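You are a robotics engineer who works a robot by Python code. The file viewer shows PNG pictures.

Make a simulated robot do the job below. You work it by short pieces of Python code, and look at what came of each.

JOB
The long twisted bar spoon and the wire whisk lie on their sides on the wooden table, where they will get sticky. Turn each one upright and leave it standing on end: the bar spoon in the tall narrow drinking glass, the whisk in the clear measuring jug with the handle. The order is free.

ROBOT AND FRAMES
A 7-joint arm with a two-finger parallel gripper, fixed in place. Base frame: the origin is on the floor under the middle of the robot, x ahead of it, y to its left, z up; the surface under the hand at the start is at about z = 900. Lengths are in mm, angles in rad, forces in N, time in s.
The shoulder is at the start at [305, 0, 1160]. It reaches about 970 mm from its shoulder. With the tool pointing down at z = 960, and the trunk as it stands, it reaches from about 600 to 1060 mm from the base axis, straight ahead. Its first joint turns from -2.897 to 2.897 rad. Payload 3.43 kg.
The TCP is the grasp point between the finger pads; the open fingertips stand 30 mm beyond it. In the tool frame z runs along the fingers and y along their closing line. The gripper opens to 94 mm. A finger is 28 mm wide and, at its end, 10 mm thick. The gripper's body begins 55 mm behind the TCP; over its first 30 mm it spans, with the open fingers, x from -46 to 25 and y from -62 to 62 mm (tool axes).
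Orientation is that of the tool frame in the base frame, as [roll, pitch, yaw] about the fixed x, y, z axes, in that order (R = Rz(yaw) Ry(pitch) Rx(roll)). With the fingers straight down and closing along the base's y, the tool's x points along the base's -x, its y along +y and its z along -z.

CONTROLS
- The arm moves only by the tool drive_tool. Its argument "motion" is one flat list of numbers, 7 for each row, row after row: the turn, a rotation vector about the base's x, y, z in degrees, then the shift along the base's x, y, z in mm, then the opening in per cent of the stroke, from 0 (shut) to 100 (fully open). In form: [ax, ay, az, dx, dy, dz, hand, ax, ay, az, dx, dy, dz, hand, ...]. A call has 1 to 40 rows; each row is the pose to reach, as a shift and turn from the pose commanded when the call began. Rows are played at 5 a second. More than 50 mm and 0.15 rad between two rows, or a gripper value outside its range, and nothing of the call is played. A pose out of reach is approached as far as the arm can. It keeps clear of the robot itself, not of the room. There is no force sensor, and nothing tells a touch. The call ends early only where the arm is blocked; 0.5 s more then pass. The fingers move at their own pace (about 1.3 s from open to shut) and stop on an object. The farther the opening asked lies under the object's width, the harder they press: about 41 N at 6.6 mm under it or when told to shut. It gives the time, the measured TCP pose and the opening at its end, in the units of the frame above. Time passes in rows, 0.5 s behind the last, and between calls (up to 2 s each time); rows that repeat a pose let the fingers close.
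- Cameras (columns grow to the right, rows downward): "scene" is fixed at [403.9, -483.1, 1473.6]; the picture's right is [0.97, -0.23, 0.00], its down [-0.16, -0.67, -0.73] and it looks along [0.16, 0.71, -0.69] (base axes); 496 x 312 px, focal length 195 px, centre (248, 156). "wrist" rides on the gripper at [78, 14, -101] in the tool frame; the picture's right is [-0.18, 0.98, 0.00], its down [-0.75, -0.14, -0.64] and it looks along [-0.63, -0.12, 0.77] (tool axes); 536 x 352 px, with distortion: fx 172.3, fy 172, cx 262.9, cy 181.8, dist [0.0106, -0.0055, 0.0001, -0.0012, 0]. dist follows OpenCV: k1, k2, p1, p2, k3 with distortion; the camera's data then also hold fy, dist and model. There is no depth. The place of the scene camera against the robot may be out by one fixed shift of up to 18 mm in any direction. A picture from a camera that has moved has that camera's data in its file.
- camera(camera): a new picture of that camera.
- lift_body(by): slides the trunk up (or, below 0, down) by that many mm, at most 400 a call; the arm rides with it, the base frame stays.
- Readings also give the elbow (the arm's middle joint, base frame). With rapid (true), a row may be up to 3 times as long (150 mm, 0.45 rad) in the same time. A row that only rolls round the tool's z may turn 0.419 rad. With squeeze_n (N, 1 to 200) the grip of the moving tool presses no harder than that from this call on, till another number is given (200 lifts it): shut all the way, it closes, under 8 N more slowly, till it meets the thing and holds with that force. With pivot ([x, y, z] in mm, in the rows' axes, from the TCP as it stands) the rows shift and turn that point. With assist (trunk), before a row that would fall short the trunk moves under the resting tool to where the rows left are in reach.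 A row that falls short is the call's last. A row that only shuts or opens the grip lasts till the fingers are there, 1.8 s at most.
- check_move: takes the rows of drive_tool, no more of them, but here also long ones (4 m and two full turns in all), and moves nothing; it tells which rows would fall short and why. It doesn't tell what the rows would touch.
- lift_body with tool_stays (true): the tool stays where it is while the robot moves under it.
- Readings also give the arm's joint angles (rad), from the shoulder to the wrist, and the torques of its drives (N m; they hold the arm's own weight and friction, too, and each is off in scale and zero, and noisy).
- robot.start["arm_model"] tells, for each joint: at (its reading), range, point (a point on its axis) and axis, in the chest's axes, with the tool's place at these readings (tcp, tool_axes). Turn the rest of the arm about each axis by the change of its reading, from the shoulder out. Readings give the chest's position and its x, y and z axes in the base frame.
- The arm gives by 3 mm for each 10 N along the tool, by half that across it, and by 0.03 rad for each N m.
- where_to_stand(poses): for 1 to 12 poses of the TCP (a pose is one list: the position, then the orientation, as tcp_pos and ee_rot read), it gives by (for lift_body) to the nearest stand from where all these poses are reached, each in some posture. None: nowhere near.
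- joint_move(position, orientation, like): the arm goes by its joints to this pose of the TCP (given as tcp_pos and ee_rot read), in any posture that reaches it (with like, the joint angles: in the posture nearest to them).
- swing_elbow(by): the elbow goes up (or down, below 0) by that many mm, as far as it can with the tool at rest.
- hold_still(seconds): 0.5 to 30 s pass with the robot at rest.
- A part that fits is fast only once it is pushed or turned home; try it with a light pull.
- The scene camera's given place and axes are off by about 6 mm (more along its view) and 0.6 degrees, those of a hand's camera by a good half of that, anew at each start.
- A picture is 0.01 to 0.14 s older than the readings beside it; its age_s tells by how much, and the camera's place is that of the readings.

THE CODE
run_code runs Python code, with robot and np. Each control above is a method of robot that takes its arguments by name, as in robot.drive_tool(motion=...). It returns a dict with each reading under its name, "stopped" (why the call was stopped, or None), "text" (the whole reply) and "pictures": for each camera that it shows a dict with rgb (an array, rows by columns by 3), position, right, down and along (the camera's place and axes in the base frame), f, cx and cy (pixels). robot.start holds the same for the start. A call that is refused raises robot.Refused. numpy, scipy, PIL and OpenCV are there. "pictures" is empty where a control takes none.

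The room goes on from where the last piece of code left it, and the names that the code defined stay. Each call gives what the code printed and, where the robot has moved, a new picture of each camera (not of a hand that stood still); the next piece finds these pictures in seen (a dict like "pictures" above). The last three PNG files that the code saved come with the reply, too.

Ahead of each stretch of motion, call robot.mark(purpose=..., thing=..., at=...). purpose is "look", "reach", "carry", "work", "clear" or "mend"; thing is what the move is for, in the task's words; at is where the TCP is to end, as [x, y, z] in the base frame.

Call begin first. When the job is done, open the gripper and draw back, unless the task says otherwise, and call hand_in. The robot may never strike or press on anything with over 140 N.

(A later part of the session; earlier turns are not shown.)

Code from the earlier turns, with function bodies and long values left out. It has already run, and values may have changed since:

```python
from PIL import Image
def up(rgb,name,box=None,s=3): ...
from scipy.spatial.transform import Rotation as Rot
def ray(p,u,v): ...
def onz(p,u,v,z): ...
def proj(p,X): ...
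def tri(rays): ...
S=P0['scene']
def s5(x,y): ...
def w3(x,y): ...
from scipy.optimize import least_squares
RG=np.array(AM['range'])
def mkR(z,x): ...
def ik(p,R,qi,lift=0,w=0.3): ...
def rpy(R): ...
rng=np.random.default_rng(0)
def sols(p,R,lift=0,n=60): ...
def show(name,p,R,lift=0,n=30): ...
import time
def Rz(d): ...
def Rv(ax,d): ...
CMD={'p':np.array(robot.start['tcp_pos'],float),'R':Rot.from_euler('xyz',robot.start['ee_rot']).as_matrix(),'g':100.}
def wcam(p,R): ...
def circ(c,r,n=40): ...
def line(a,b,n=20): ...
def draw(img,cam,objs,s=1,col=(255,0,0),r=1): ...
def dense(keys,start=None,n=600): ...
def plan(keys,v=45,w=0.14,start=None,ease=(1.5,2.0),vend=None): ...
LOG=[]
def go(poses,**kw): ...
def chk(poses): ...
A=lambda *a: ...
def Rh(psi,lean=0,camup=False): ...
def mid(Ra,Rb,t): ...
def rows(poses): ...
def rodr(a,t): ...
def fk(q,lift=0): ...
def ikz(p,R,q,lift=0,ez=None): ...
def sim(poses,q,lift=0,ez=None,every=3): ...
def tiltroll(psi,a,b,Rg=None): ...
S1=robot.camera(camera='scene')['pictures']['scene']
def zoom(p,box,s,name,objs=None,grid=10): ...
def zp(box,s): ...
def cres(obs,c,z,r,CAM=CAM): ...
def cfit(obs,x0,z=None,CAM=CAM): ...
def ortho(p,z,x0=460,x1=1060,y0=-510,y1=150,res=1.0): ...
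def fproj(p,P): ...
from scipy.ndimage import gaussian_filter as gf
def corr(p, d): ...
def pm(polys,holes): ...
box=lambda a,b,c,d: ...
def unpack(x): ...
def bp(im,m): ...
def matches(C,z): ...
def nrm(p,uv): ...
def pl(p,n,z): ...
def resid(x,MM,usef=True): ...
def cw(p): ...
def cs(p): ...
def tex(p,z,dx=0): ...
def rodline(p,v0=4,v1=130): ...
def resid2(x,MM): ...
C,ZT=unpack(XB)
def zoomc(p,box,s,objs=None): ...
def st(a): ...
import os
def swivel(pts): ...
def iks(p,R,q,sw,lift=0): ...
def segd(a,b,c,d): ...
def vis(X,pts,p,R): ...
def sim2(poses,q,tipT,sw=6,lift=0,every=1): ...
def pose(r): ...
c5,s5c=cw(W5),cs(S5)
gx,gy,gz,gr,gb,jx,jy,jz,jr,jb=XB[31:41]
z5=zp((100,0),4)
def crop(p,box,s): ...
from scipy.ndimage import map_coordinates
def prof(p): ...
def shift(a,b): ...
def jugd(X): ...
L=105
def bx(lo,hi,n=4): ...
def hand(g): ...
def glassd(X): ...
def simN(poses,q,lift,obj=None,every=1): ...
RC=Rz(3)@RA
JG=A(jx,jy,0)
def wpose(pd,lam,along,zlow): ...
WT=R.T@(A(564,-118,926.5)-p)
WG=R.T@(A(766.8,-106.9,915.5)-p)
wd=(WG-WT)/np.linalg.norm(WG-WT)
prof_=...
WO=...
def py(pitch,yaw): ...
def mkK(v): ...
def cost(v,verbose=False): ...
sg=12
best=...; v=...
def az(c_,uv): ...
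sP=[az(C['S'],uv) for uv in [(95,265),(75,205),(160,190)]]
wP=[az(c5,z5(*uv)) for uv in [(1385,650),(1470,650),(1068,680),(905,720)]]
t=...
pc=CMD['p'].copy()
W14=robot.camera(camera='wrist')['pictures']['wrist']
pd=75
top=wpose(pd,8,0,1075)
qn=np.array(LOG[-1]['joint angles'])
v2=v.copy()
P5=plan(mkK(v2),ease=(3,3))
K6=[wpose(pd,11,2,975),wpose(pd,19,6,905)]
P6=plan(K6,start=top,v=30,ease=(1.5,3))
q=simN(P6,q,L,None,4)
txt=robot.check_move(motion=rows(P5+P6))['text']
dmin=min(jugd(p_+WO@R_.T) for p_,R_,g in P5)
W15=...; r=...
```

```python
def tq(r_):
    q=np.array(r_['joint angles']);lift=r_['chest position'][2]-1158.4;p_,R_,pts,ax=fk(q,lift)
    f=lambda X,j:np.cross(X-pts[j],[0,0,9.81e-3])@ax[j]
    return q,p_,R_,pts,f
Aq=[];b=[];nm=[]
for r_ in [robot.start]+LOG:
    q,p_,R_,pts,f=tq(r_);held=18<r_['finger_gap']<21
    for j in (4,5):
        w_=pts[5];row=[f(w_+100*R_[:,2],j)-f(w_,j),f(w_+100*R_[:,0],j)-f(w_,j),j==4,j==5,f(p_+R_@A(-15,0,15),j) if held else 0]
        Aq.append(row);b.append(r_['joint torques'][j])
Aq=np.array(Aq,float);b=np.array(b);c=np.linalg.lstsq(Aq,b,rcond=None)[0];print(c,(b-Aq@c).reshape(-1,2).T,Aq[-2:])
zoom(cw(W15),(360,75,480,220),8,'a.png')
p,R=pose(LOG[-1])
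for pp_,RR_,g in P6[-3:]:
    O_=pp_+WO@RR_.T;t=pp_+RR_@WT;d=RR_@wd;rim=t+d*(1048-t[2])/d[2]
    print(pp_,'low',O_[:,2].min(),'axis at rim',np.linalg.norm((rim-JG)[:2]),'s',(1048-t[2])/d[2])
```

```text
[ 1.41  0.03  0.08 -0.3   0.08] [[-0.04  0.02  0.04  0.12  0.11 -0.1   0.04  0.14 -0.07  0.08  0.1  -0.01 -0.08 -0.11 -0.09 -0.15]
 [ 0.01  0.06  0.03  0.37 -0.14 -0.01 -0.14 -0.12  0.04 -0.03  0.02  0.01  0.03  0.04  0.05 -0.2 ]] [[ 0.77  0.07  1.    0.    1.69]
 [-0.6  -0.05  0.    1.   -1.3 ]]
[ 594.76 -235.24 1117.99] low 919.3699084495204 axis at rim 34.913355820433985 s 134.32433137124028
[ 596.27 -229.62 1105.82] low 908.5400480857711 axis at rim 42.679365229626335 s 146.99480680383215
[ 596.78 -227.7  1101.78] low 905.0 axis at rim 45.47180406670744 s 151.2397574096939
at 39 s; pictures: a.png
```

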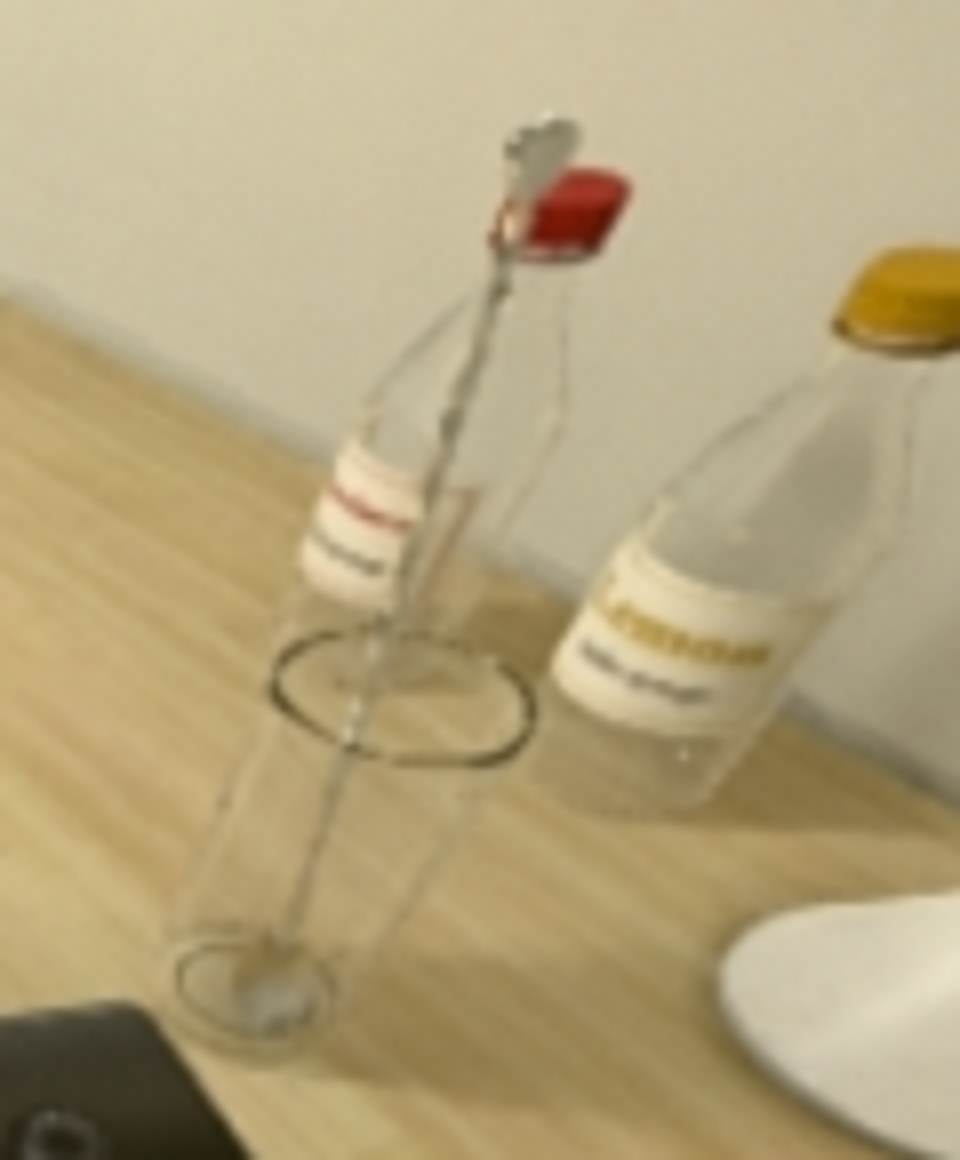

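```python
K6=[wpose(pd,11,2,975),wpose(pd,19,7,903.5)]
P6=plan(K6,v=28,ease=(1.5,4))
r=go(P6)
W16=robot.camera(camera='wrist')['pictures']['wrist'];S16=robot.camera(camera='scene')['pictures']['scene']
p,R=pose(r);O_=p+WO@R.T;print('low',O_[:,2].min())
ob=[O_,circ([jx,jy,jz],jr,20)]
zoom(cs(S16),(250,100,450,280),6,'a.png',ob);zoom(cw(W16),(170,0,370,230),5,'b.png',ob)
```

```text
time: 41.4
tcp_pos: [597.4, -227.0, 1101.2]
ee_rot: [-3.139, -1.285, 1.308]
finger_gap: 19.3
joint angles: [1.901, 0.852, -1.227, 1.95, -0.888, 1.695, -1.087]
joint torques: [1.8, 15.89, 3.42, 5.71, 1.12, -0.96, -0.11]
elbow: [238.1, -309.3, 1009.0]
joints allow a turn about the tool's z of: [4.538, -2.094]
trunk travel left (down, up): [-380.0, 110.0]
chest position: [307.3, -1.7, 1263.0]
chest axes: [[1.0, 0.0, -0.0011], [0.0, 1.0, 0.0007], [0.0011, -0.0007, 1.0]]
err [ 0.36 -0.27  0.92] [-0.34  0.13  0.09] stopped None rows 10
low 904.7397046249332
at 41 s; pictures: scene, wrist, a.png, b.png
```

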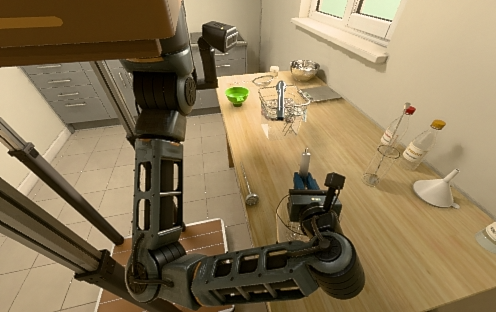

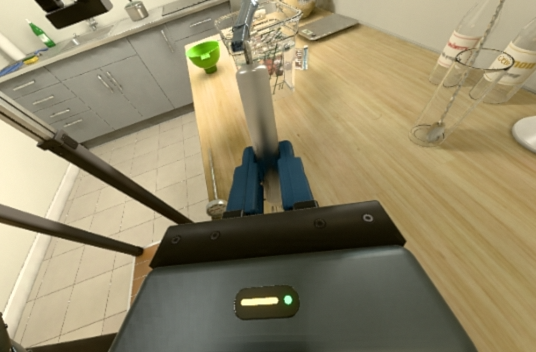

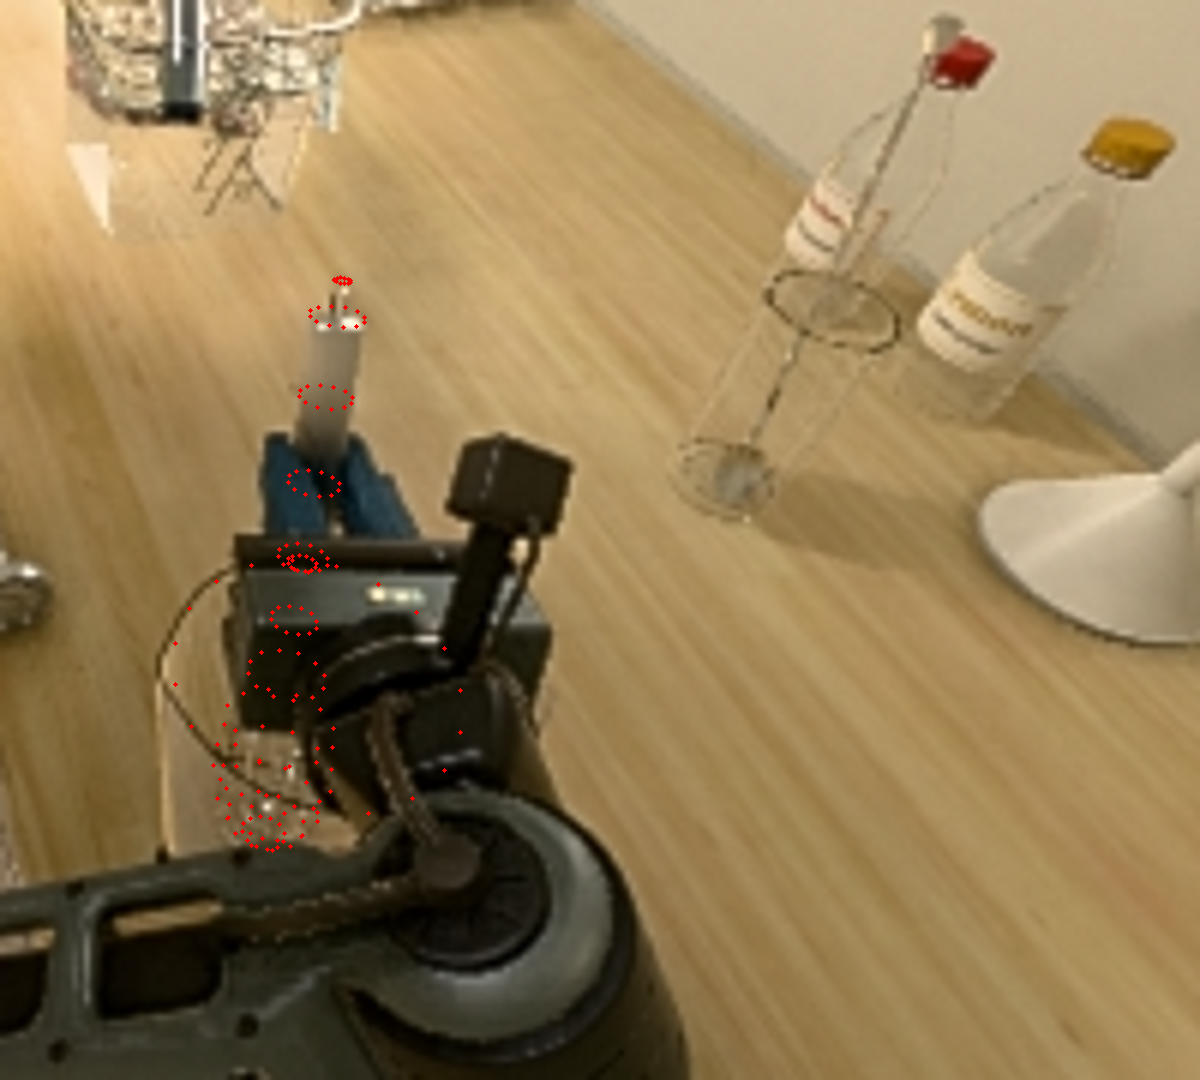

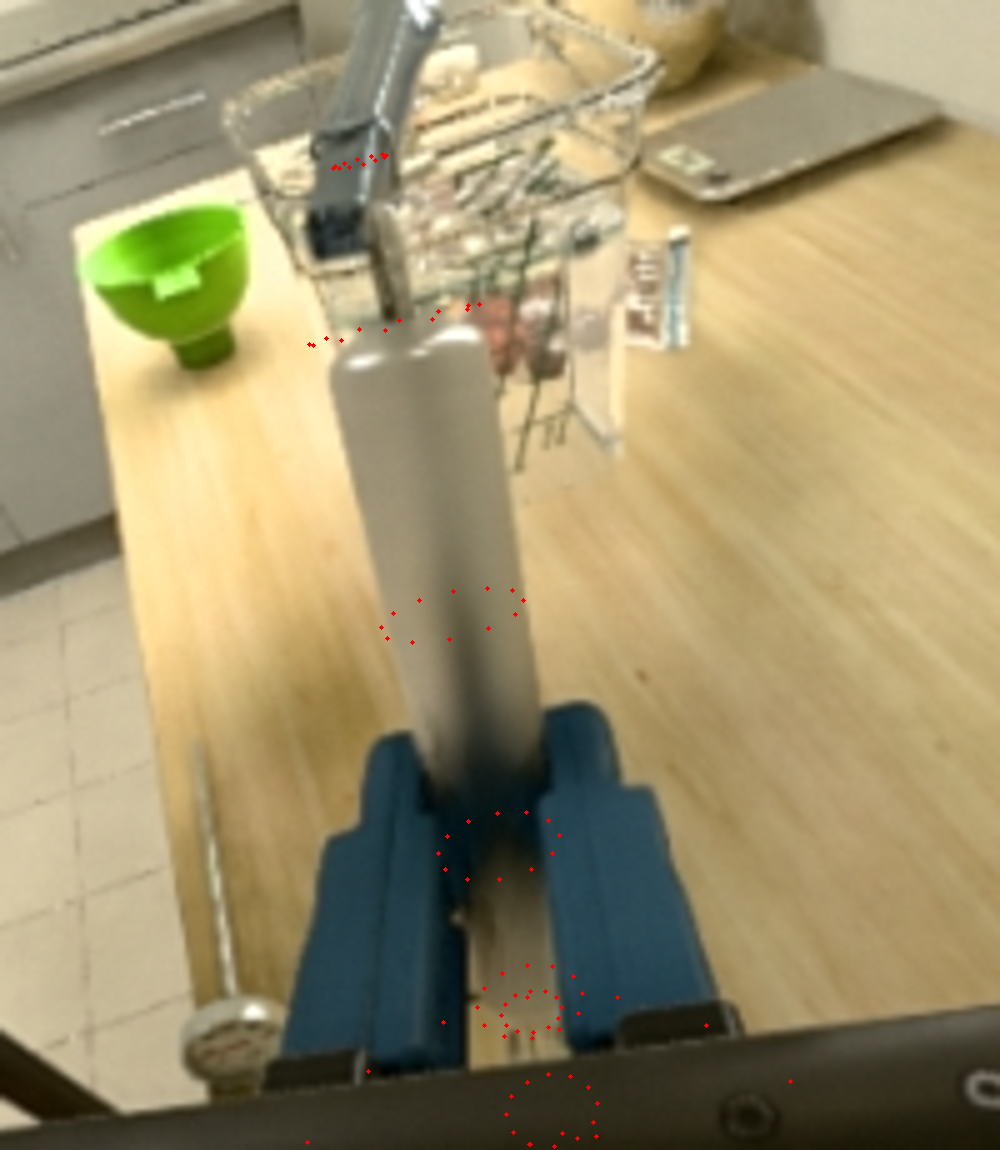

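```python
p1=CMD['p'].copy();R1=CMD['R'].copy()
pEnd=p1-R1[:,2]*85+[15,0,30]
robot.mark(purpose="clear",thing="wire whisk",at=[float(a) for a in pEnd.round()])
r=go([(p1,R1,65)])
W17=robot.camera(camera='wrist')['pictures']['wrist'];S17=robot.camera(camera='scene')['pictures']['scene']
zoom(cs(S17),(250,100,450,280),6,'a.png',[circ([jx,jy,jz],jr,20)]);zoom(cw(W17),(170,0,370,230),5,'b.png',[circ([jx,jy,jz],jr,40)])
Pe=plan([(pEnd,R1,100)],v=32,ease=(1.5,2));q=simN(Pe,np.array(r['joint angles']),L)
```

```text
time: 42.4
tcp_pos: [597.8, -226.7, 1101.5]
ee_rot: [-3.128, -1.295, 1.297]
finger_gap: 60.5
joint angles: [1.902, 0.848, -1.229, 1.95, -0.885, 1.693, -1.084]
joint torques: [2.67, 15.44, 3.98, 5.76, 1.19, -0.91, -0.2]
elbow: [238.3, -306.1, 1009.3]
joints allow a turn about the tool's z of: [4.538, -2.094]
trunk travel left (down, up): [-380.0, 110.0]
chest position: [307.3, -1.7, 1263.0]
chest axes: [[1.0, 0.0, -0.0011], [0.0, 1.0, 0.0007], [0.0011, -0.0007, 1.0]]
err [0.76 0.03 1.22] [0.26 0.15 0.06] stopped None rows 1
0 [ 596. -235. 1106.] q[ 1.9   0.87 -1.21  1.93 -0.87  1.71 -1.09] m0.30 el[ 240. -309. 1012.] hand:glass 280 jug 30 minz 1077 forearm-jug 132
1 [ 595. -257. 1121.] q[ 1.88  0.91 -1.18  1.87 -0.83  1.73 -1.1 ] m0.28 el[ 242. -322. 1028.] hand:glass 288 jug 45 minz 1092 forearm-jug 154
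2 [ 593. -281. 1137.] q[ 1.86  0.96 -1.14  1.81 -0.79  1.76 -1.11] m0.24 el[ 245. -334. 1045.] hand:glass 299 jug 62 minz 1108 forearm-jug 176
3 [ 591. -300. 1150.] q[ 1.84  1.   -1.11  1.75 -0.76  1.79 -1.12] m0.22 el[ 248. -343. 1058.] hand:glass 308 jug 79 minz 1121 forearm-jug 192
4 [ 591. -306. 1154.] q[ 1.84  1.01 -1.1   1.74 -0.75  1.8  -1.13] m0.21 el[ 249. -346. 1063.] hand:glass 312 jug 85 minz 1125 forearm-jug 197
at 42 s; pictures: scene, wrist, a.png, b.png
```

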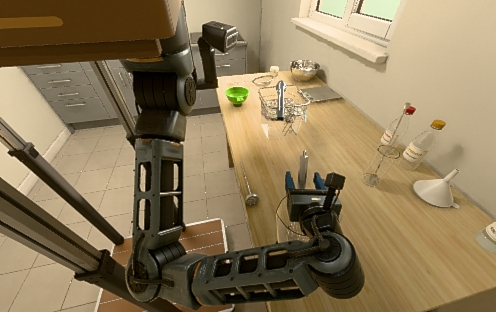

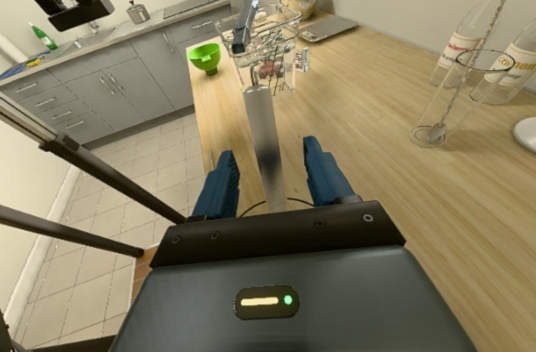

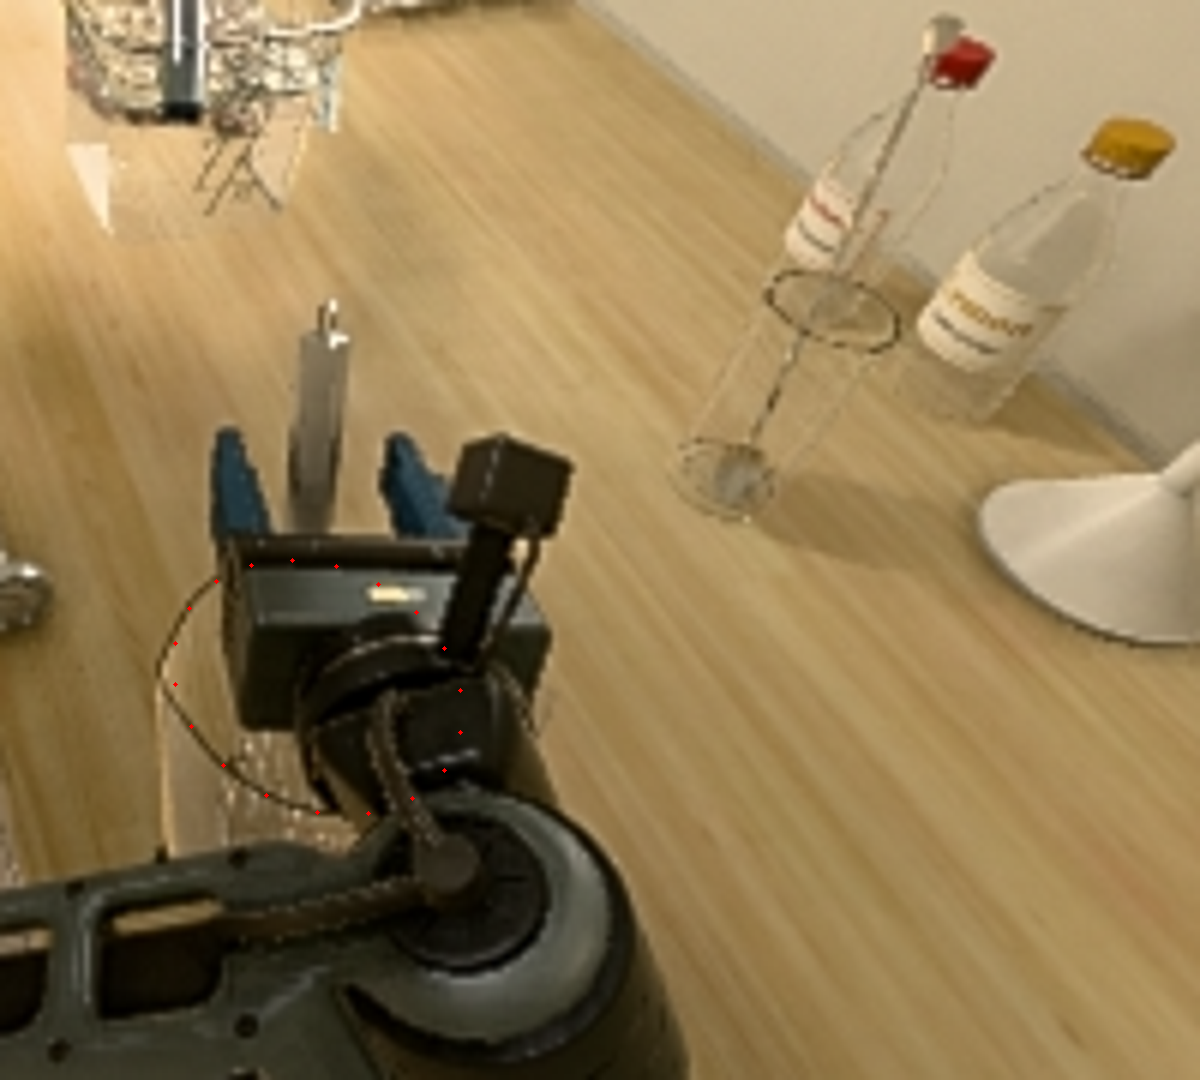

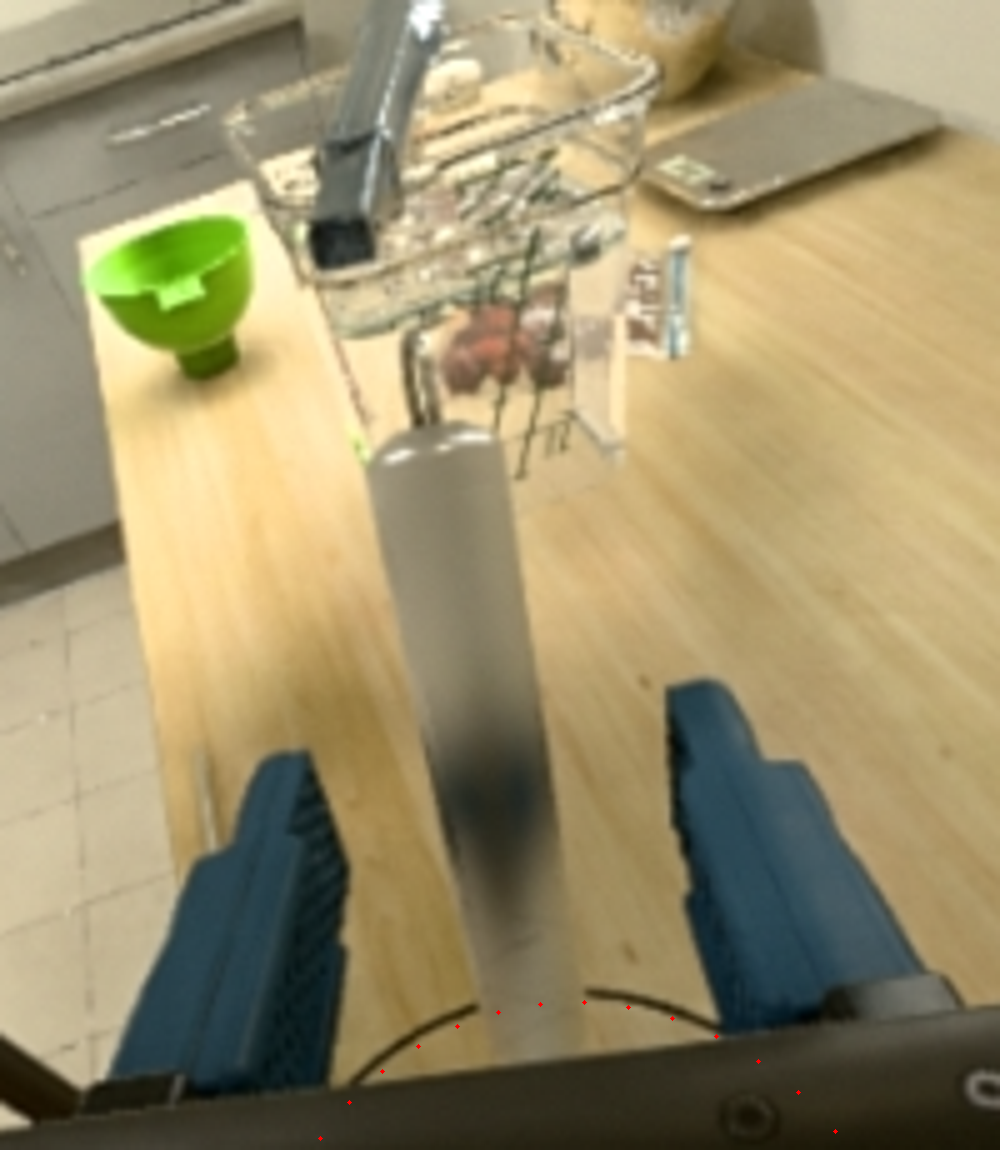

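```python
pEnd=p1-R1[:,2]*105+[15,0,45]
robot.mark(purpose="clear",thing="wire whisk",at=[float(a) for a in pEnd.round()])
r=go(plan([(pEnd,R1,100)],v=35,ease=(1.5,2)))
W18=robot.camera(camera='wrist')['pictures']['wrist'];S18=robot.camera(camera='scene')['pictures']['scene']
zoom(cs(S18),(230,80,470,290),6,'a.png',[circ([jx,jy,jz],jr,20),circ([gx,gy,gz],gr,12)]);zoom(cw(W18),(170,0,536,250),4,'b.png')
```

```text
time: 44.0
tcp_pos: [586.7, -324.2, 1175.9]
ee_rot: [-3.137, -1.288, 1.307]
finger_gap: 92.1
joint angles: [1.82, 1.056, -1.072, 1.691, -0.714, 1.822, -1.122]
joint torques: [2.32, 19.81, 4.29, 4.67, 1.1, -0.93, -0.21]
elbow: [248.6, -357.8, 1084.6]
joints allow a turn about the tool's z of: [3.665, -2.094]
trunk travel left (down, up): [-380.0, 110.0]
chest position: [306.2, -1.0, 1263.4]
chest axes: [[1.0, 0.0, -0.0012], [0.0, 1.0, 0.0009], [0.0012, -0.0009, 1.0]]
err [0.78 0.02 1.65] [-0.16  0.12  0.14] stopped None rows 6
at 44 s; pictures: scene, wrist, a.png, b.png
```

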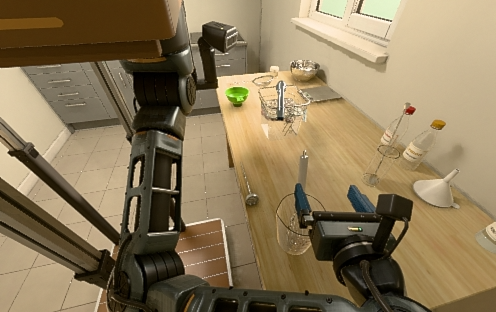

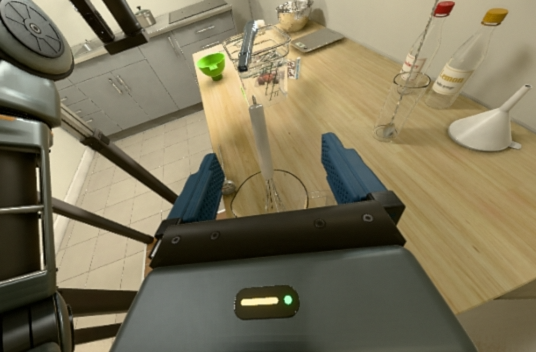

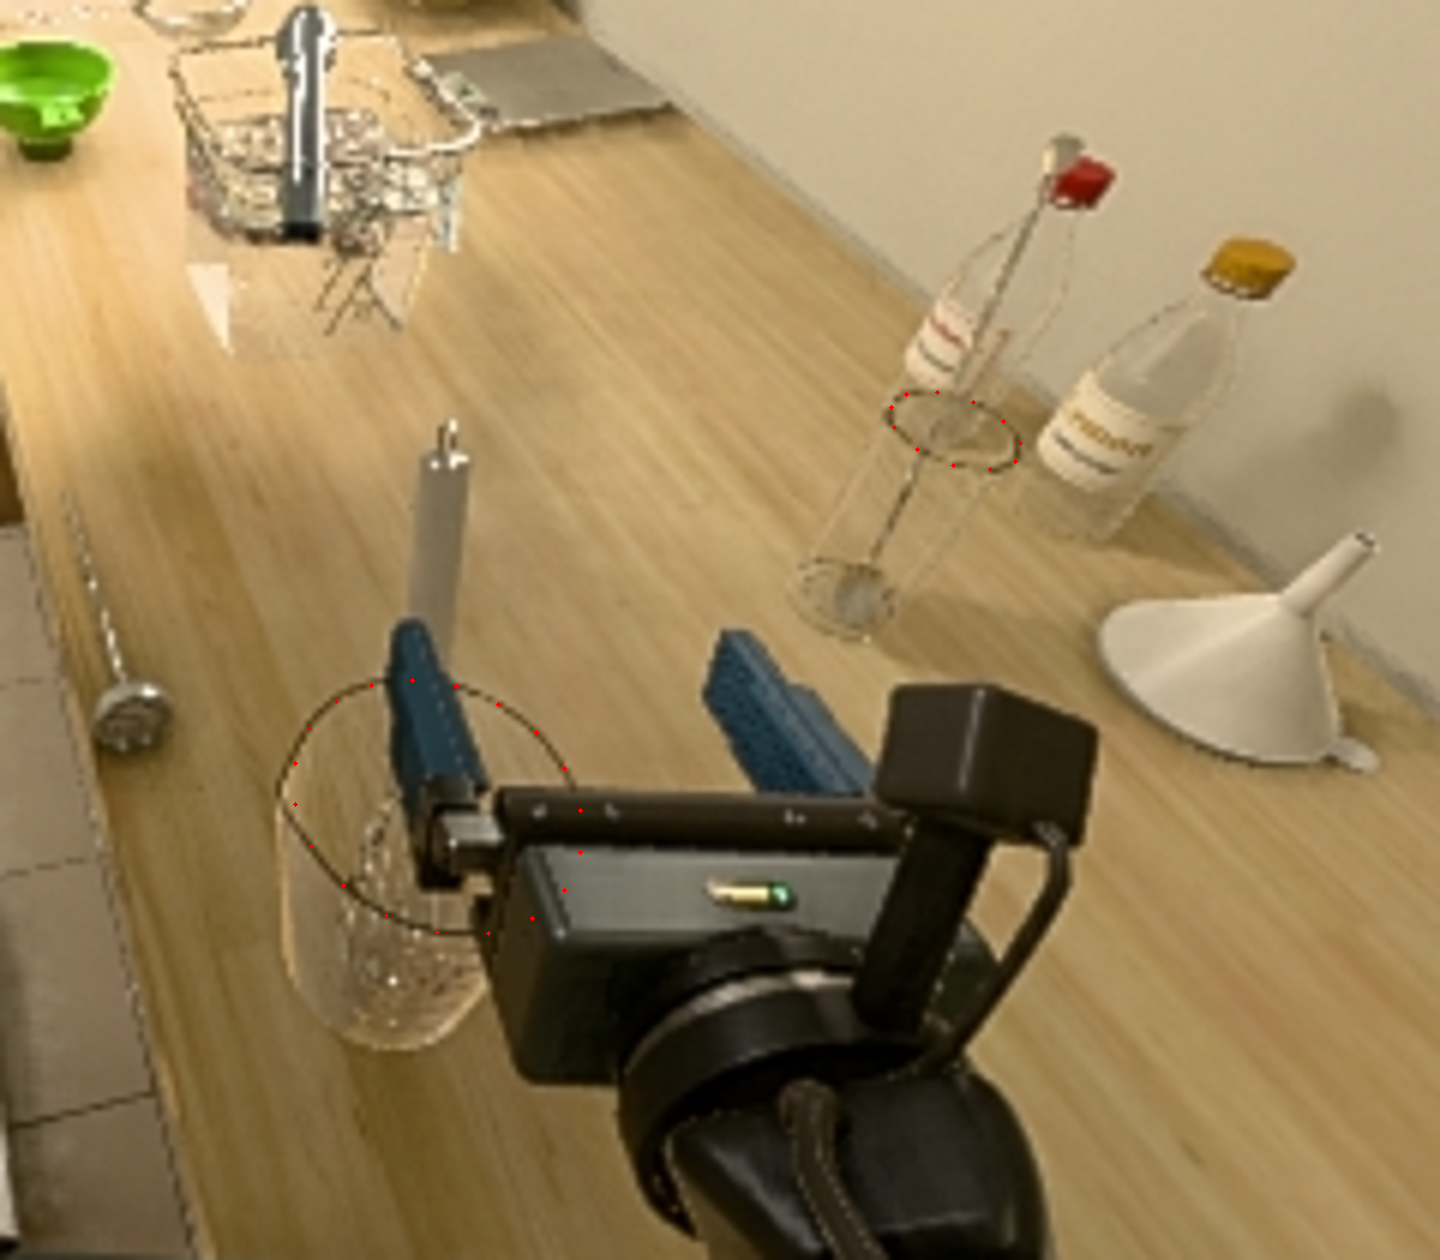

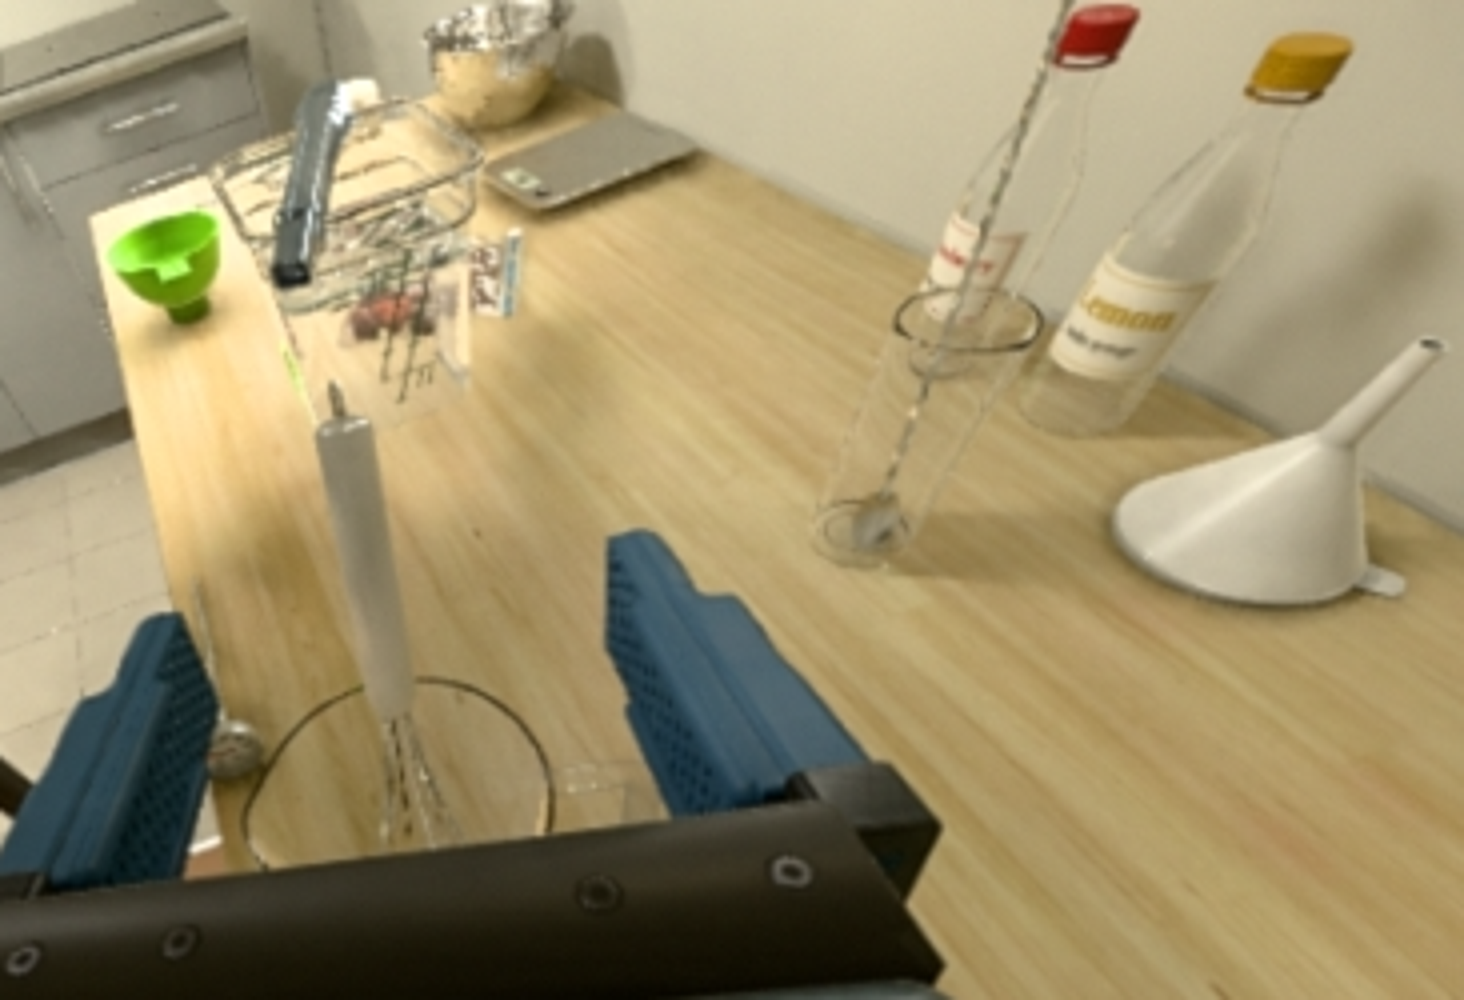

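```python
z18=zp((170,0),4);s18=zp((230,80),6);z17=zp((170,0),5)
ht,e=tri([ray(cw(W18),*z18(343,428)),ray(cs(S18),*s18(446,455)),ray(cw(W17),*z17(432,440))]);print('handle top',ht,e)
c18=cw(W18);o,d=ray(c18,*z18(392,712))
ts=np.linspace(150,350,2000);X=o+np.outer(ts,d);i=np.argmin(np.abs(np.linalg.norm(X-ht,axis=1)-113)+(X[:,2]>1100)*1e3);nk=X[i];print('neck',nk)
u=(ht-nk)/np.linalg.norm(ht-nk);print('lean from handle',np.degrees(np.arccos(u[2])))
zs=np.linspace(0,1,500);o,d=ray(cs(S18),*s18(400,985));bc=onz(cs(S18),*s18(400,975),935);u=(ht-bc);print('balloon',bc,np.linalg.norm(u),np.degrees(np.arccos(u[2]/np.linalg.norm(u))))
s12=zp((340,60),7)
kt,e=tri([ray(cs(S18),*s18(1064,155)),ray(cw(W15),*zp((360,75),8)(540,155))]);print('knob',kt,e)
a=np.asarray(S17['rgb'],float);b=np.asarray(S18['rgb'],float)
print('whisk top change',np.abs(a[148:175,295:315]-b[148:175,295:315]).mean(),'spoon change',np.abs(a[100:185,360:415]-b[100:185,360:415]).mean(),'wood',np.abs(a[130:160,320:350]-b[130:160,320:350]).mean())
Image.fromarray(np.hstack([crop(S1,(200,50,496,312),3),crop(S18,(200,50,496,312),3)])).save('a.png')
```

```text
handle top [ 609.66 -182.29 1146.52] [1.6816829987567614, 0.678193701757665, 1.0348873800067453]
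neck [ 593.2  -232.85 1046.81]
lean from handle 28.070162818849987
balloon [ 579.13 -297.31  935.  ] 242.7000858970528 29.36410224808097
knob [ 905.18 -129.63 1216.77] [1.974046708358416, 1.97404670835841]
whisk top change 4.5018518518518515 spoon change 1.024741532976827 wood 0.9096296296296297
at 44 s; pictures: a.png
```

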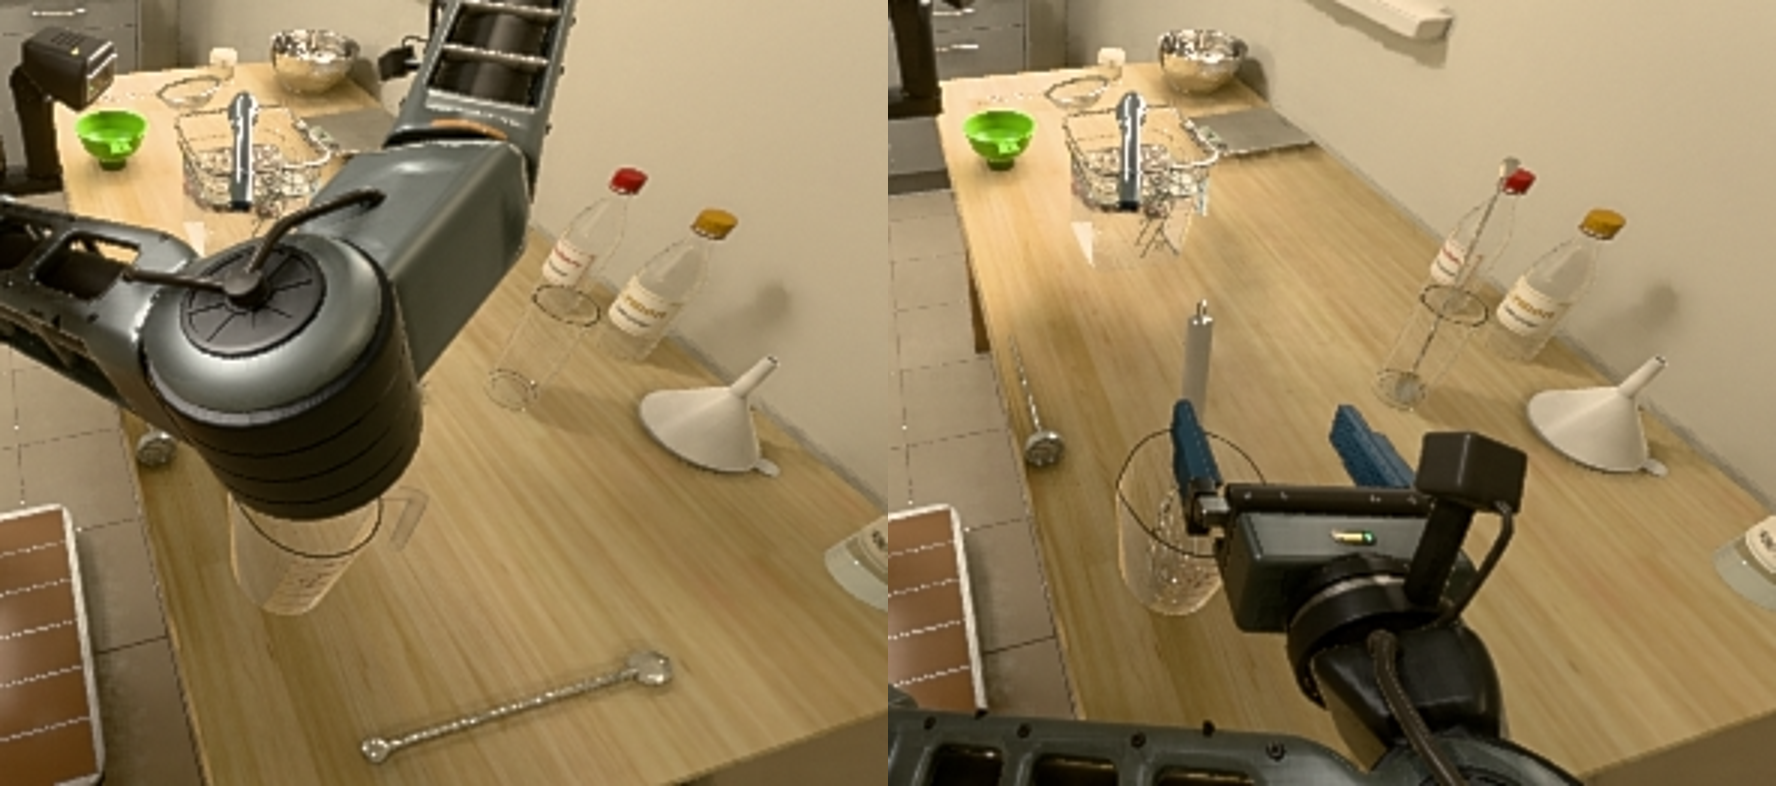

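```python
obsW=[(cw(W18),z18(344,428),272),(cs(S18),s18(446,456),272),(cw(W17),z17(433,443),272),(cw(W18),z18(392,706),163),(cs(S18),s18(393,968),42)]
def rs(x):
    u=A(np.sin(x[3])*np.cos(x[4]),np.sin(x[3])*np.sin(x[4]),np.cos(x[3]))
    return np.concatenate([fproj(c_,x[:3]+u*s)[0]-uv for c_,uv,s in obsW])
f=least_squares(rs,[578,-305,907,.5,1.3]);x=f.x;print('tip',x[:3],'lean',np.degrees(x[3:]),f.fun,np.degrees(np.sqrt(np.linalg.inv(f.jac.T@f.jac)[3,3])))
u=A(np.sin(x[3])*np.cos(x[4]),np.sin(x[3])*np.sin(x[4]),np.cos(x[3]));a1=np.cross(u,[0,0,1]);a1/=np.linalg.norm(a1);a2=np.cross(u,a1)
O_=np.array([x[:3]+u*s+rr_*(a1*np.cos(a)+a2*np.sin(a)) for s,rr_ in prof_ for a in np.linspace(0,2*np.pi,12,endpoint=False)]);print('lowest',O_[:,2].min())
Image.fromarray(np.hstack([zoomc(cs(S18),(265,140,335,260),9),zoomc(cs(S18),(265,140,335,260),9,[O_])]).astype(np.uint8)).save('a.png');os.remove('t.png')
```

```text
tip [ 566.35 -320.01  916.37] lean [32.44 72.45] [ 0.2  -1.61 -0.07 -0.14 -0.02  0.64 -0.24  0.9   0.3  -0.54] 1.7634094515321448
lowest 914.3769982445972
at 44 s; pictures: a.png
```

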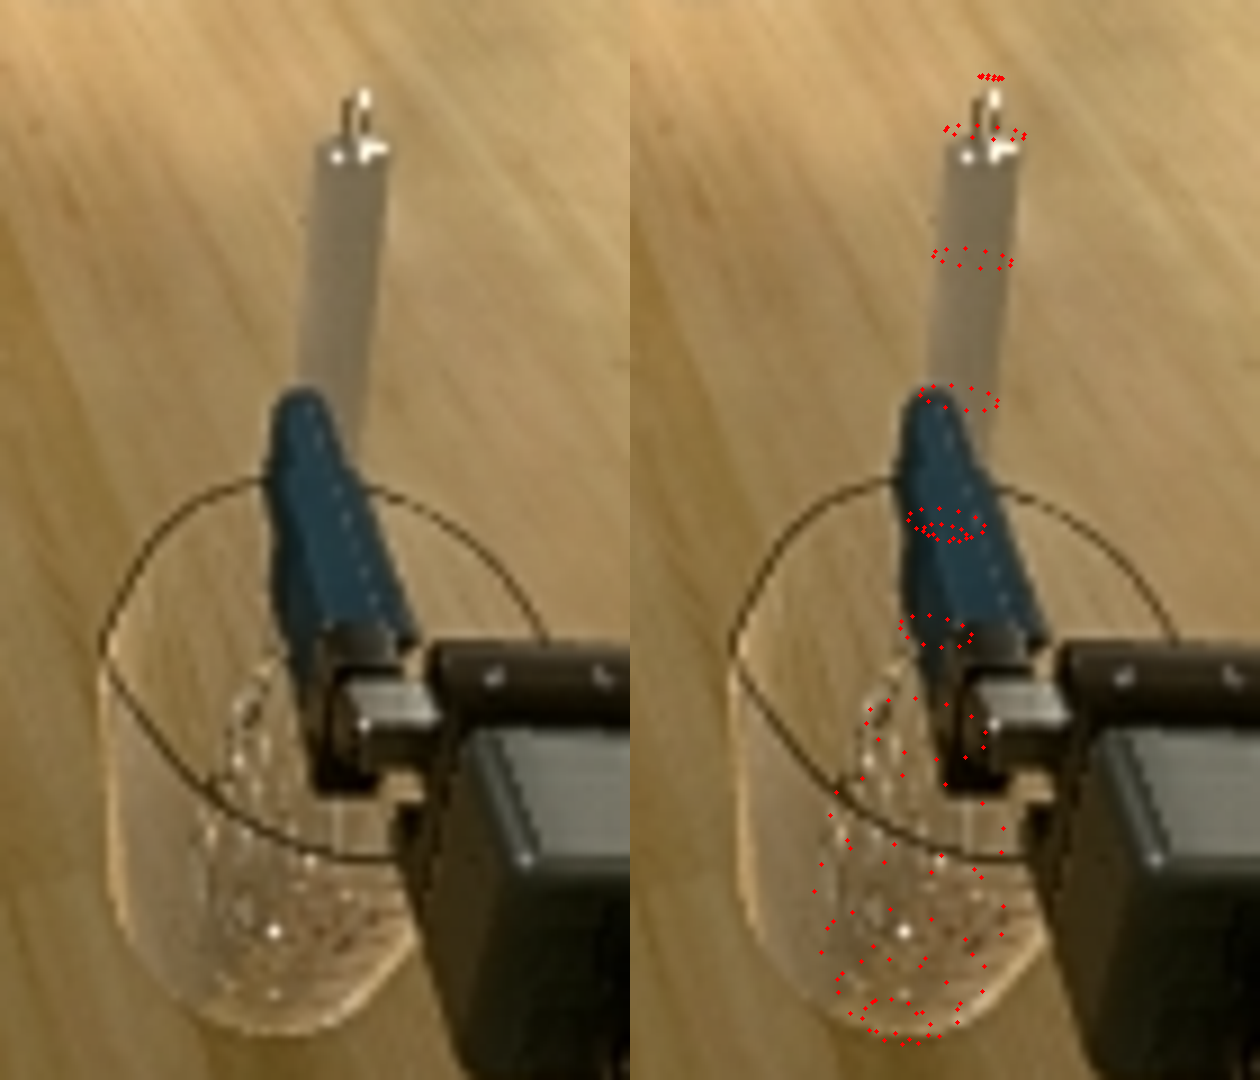

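```python
def edges(p,l0,l1,r0,r1,vs,win=2.5):
    g=np.asarray(p['rgb']).astype(float);out=[]
    for (a,b) in((l0,l1),(r0,r1)):
        pts=[]
        for v in vs:
            u0=a[0]+(b[0]-a[0])*(v-a[1])/(b[1]-a[1]);us=u0+np.arange(-win,win+.01,.05)
            pr=np.stack([gf(map_coordinates(g[...,c],[np.full_like(us,v),us],order=3),6,mode='nearest') for c in range(3)],1)
            gr_=np.linalg.norm(np.gradient(pr,axis=0),axis=1);pts.append((us[gr_.argmax()],v))
        pts=np.array(pts);k=np.polyfit(pts[:,1],pts[:,0],1)
        for _ in range(3):
            e=pts[:,0]-np.polyval(k,pts[:,1]);m=np.abs(e)<max(0.3,1.5*e.std());k=np.polyfit(pts[m,1],pts[m,0],1)
        out.append(pts[m])
    return out
def cyl(views,x0,rad=None):
    def f(x):
        u=A(np.sin(x[2])*np.cos(x[3]),np.sin(x[2])*np.sin(x[3]),np.cos(x[2]));P=A(x[0],x[1],1100);rr_=x[4] if rad is None else rad;o=[]
        for c_,E in views:
            for pts in E:
                d=nrm(c_,pts)@np.stack([c_['right'],c_['down'],c_['along']]);n=np.cross(d,u);n/=np.linalg.norm(n,axis=1)[:,None]
                o.append(np.abs(n@(P-c_['position']))-rr_)
        return np.concatenate(o)
    r_=least_squares(f,x0);return r_.x[:2],np.degrees(r_.x[2:4]),r_.x[4:],r_.fun.std()
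E16=edges(W16,z17(334,390),z17(410,720),z17(490,370),z17(540,700),range(78,140))
E17=edges(W17,z17(370,480),z17(482,1000),z17(500,460),z17(580,980),range(98,196))
E18=edges(W18,z18(318,445),z18(372,690),z18(374,440),z18(413,685),range(113,168))
for rad in (10,10.5,11):
    print(rad,'held',cyl([(cw(W16),E16)],[600,-215,.33,1.3],rad))
    print('   17',cyl([(cw(W17),E17)],[602,-207,.5,1.3],rad));print('   18',cyl([(cw(W18),E18)],[602,-207,.5,1.3],rad))
print('both',cyl([(cw(W17),E17),(cw(W18),E18)],[602,-207,.5,1.3,10.5]))
p,R=pose(LOG[-3]);g_=p+R@WG;u=R@wd;print('held, by the arm',g_+u*(1100-g_[2])/u[2],np.degrees(np.arccos(u[2])))
```

```text
10 held (array([ 601.58, -214.07]), array([21.07, 74.38]), array([], dtype=float64), np.float64(0.10352641760630155))
   17 (array([ 603.81, -203.72]), array([22.74, 73.91]), array([], dtype=float64), np.float64(0.23543779546552168))
   18 (array([ 606.74, -185.  ]), array([ 12.29, -93.05]), array([], dtype=float64), np.float64(0.96579541591158))
10.5 held (array([ 602.81, -207.5 ]), array([21.07, 74.38]), array([], dtype=float64), np.float64(0.10870273848727972))
   17 (array([ 605.21, -196.51]), array([22.74, 73.91]), array([], dtype=float64), np.float64(0.2472096852401721))
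   18 (array([ 608.13, -176.16]), array([ 12.29, -93.05]), array([], dtype=float64), np.float64(1.01408518675663))
11 held (array([ 604.03, -200.94]), array([21.07, 74.38]), array([], dtype=float64), np.float64(0.11387905936645353))
   17 (array([ 606.61, -189.3 ]), array([22.74, 73.91]), array([], dtype=float64), np.float64(0.2589815750066646))
   18 (array([ 609.53, -167.33]), array([ 12.29, -93.05]), array([], dtype=float64), np.float64(1.0623749576358081))
both (array([ 599.07, -229.85]), array([16.03, 73.32]), array([7.98]), np.float64(0.6592299672007317))
held, by the arm [ 601.7  -210.84 1100.  ] 19.360469777418746
at 44 s; pictures: none, as the robot has not moved
```

Request:
hand_in()

```text
Handed in.
```

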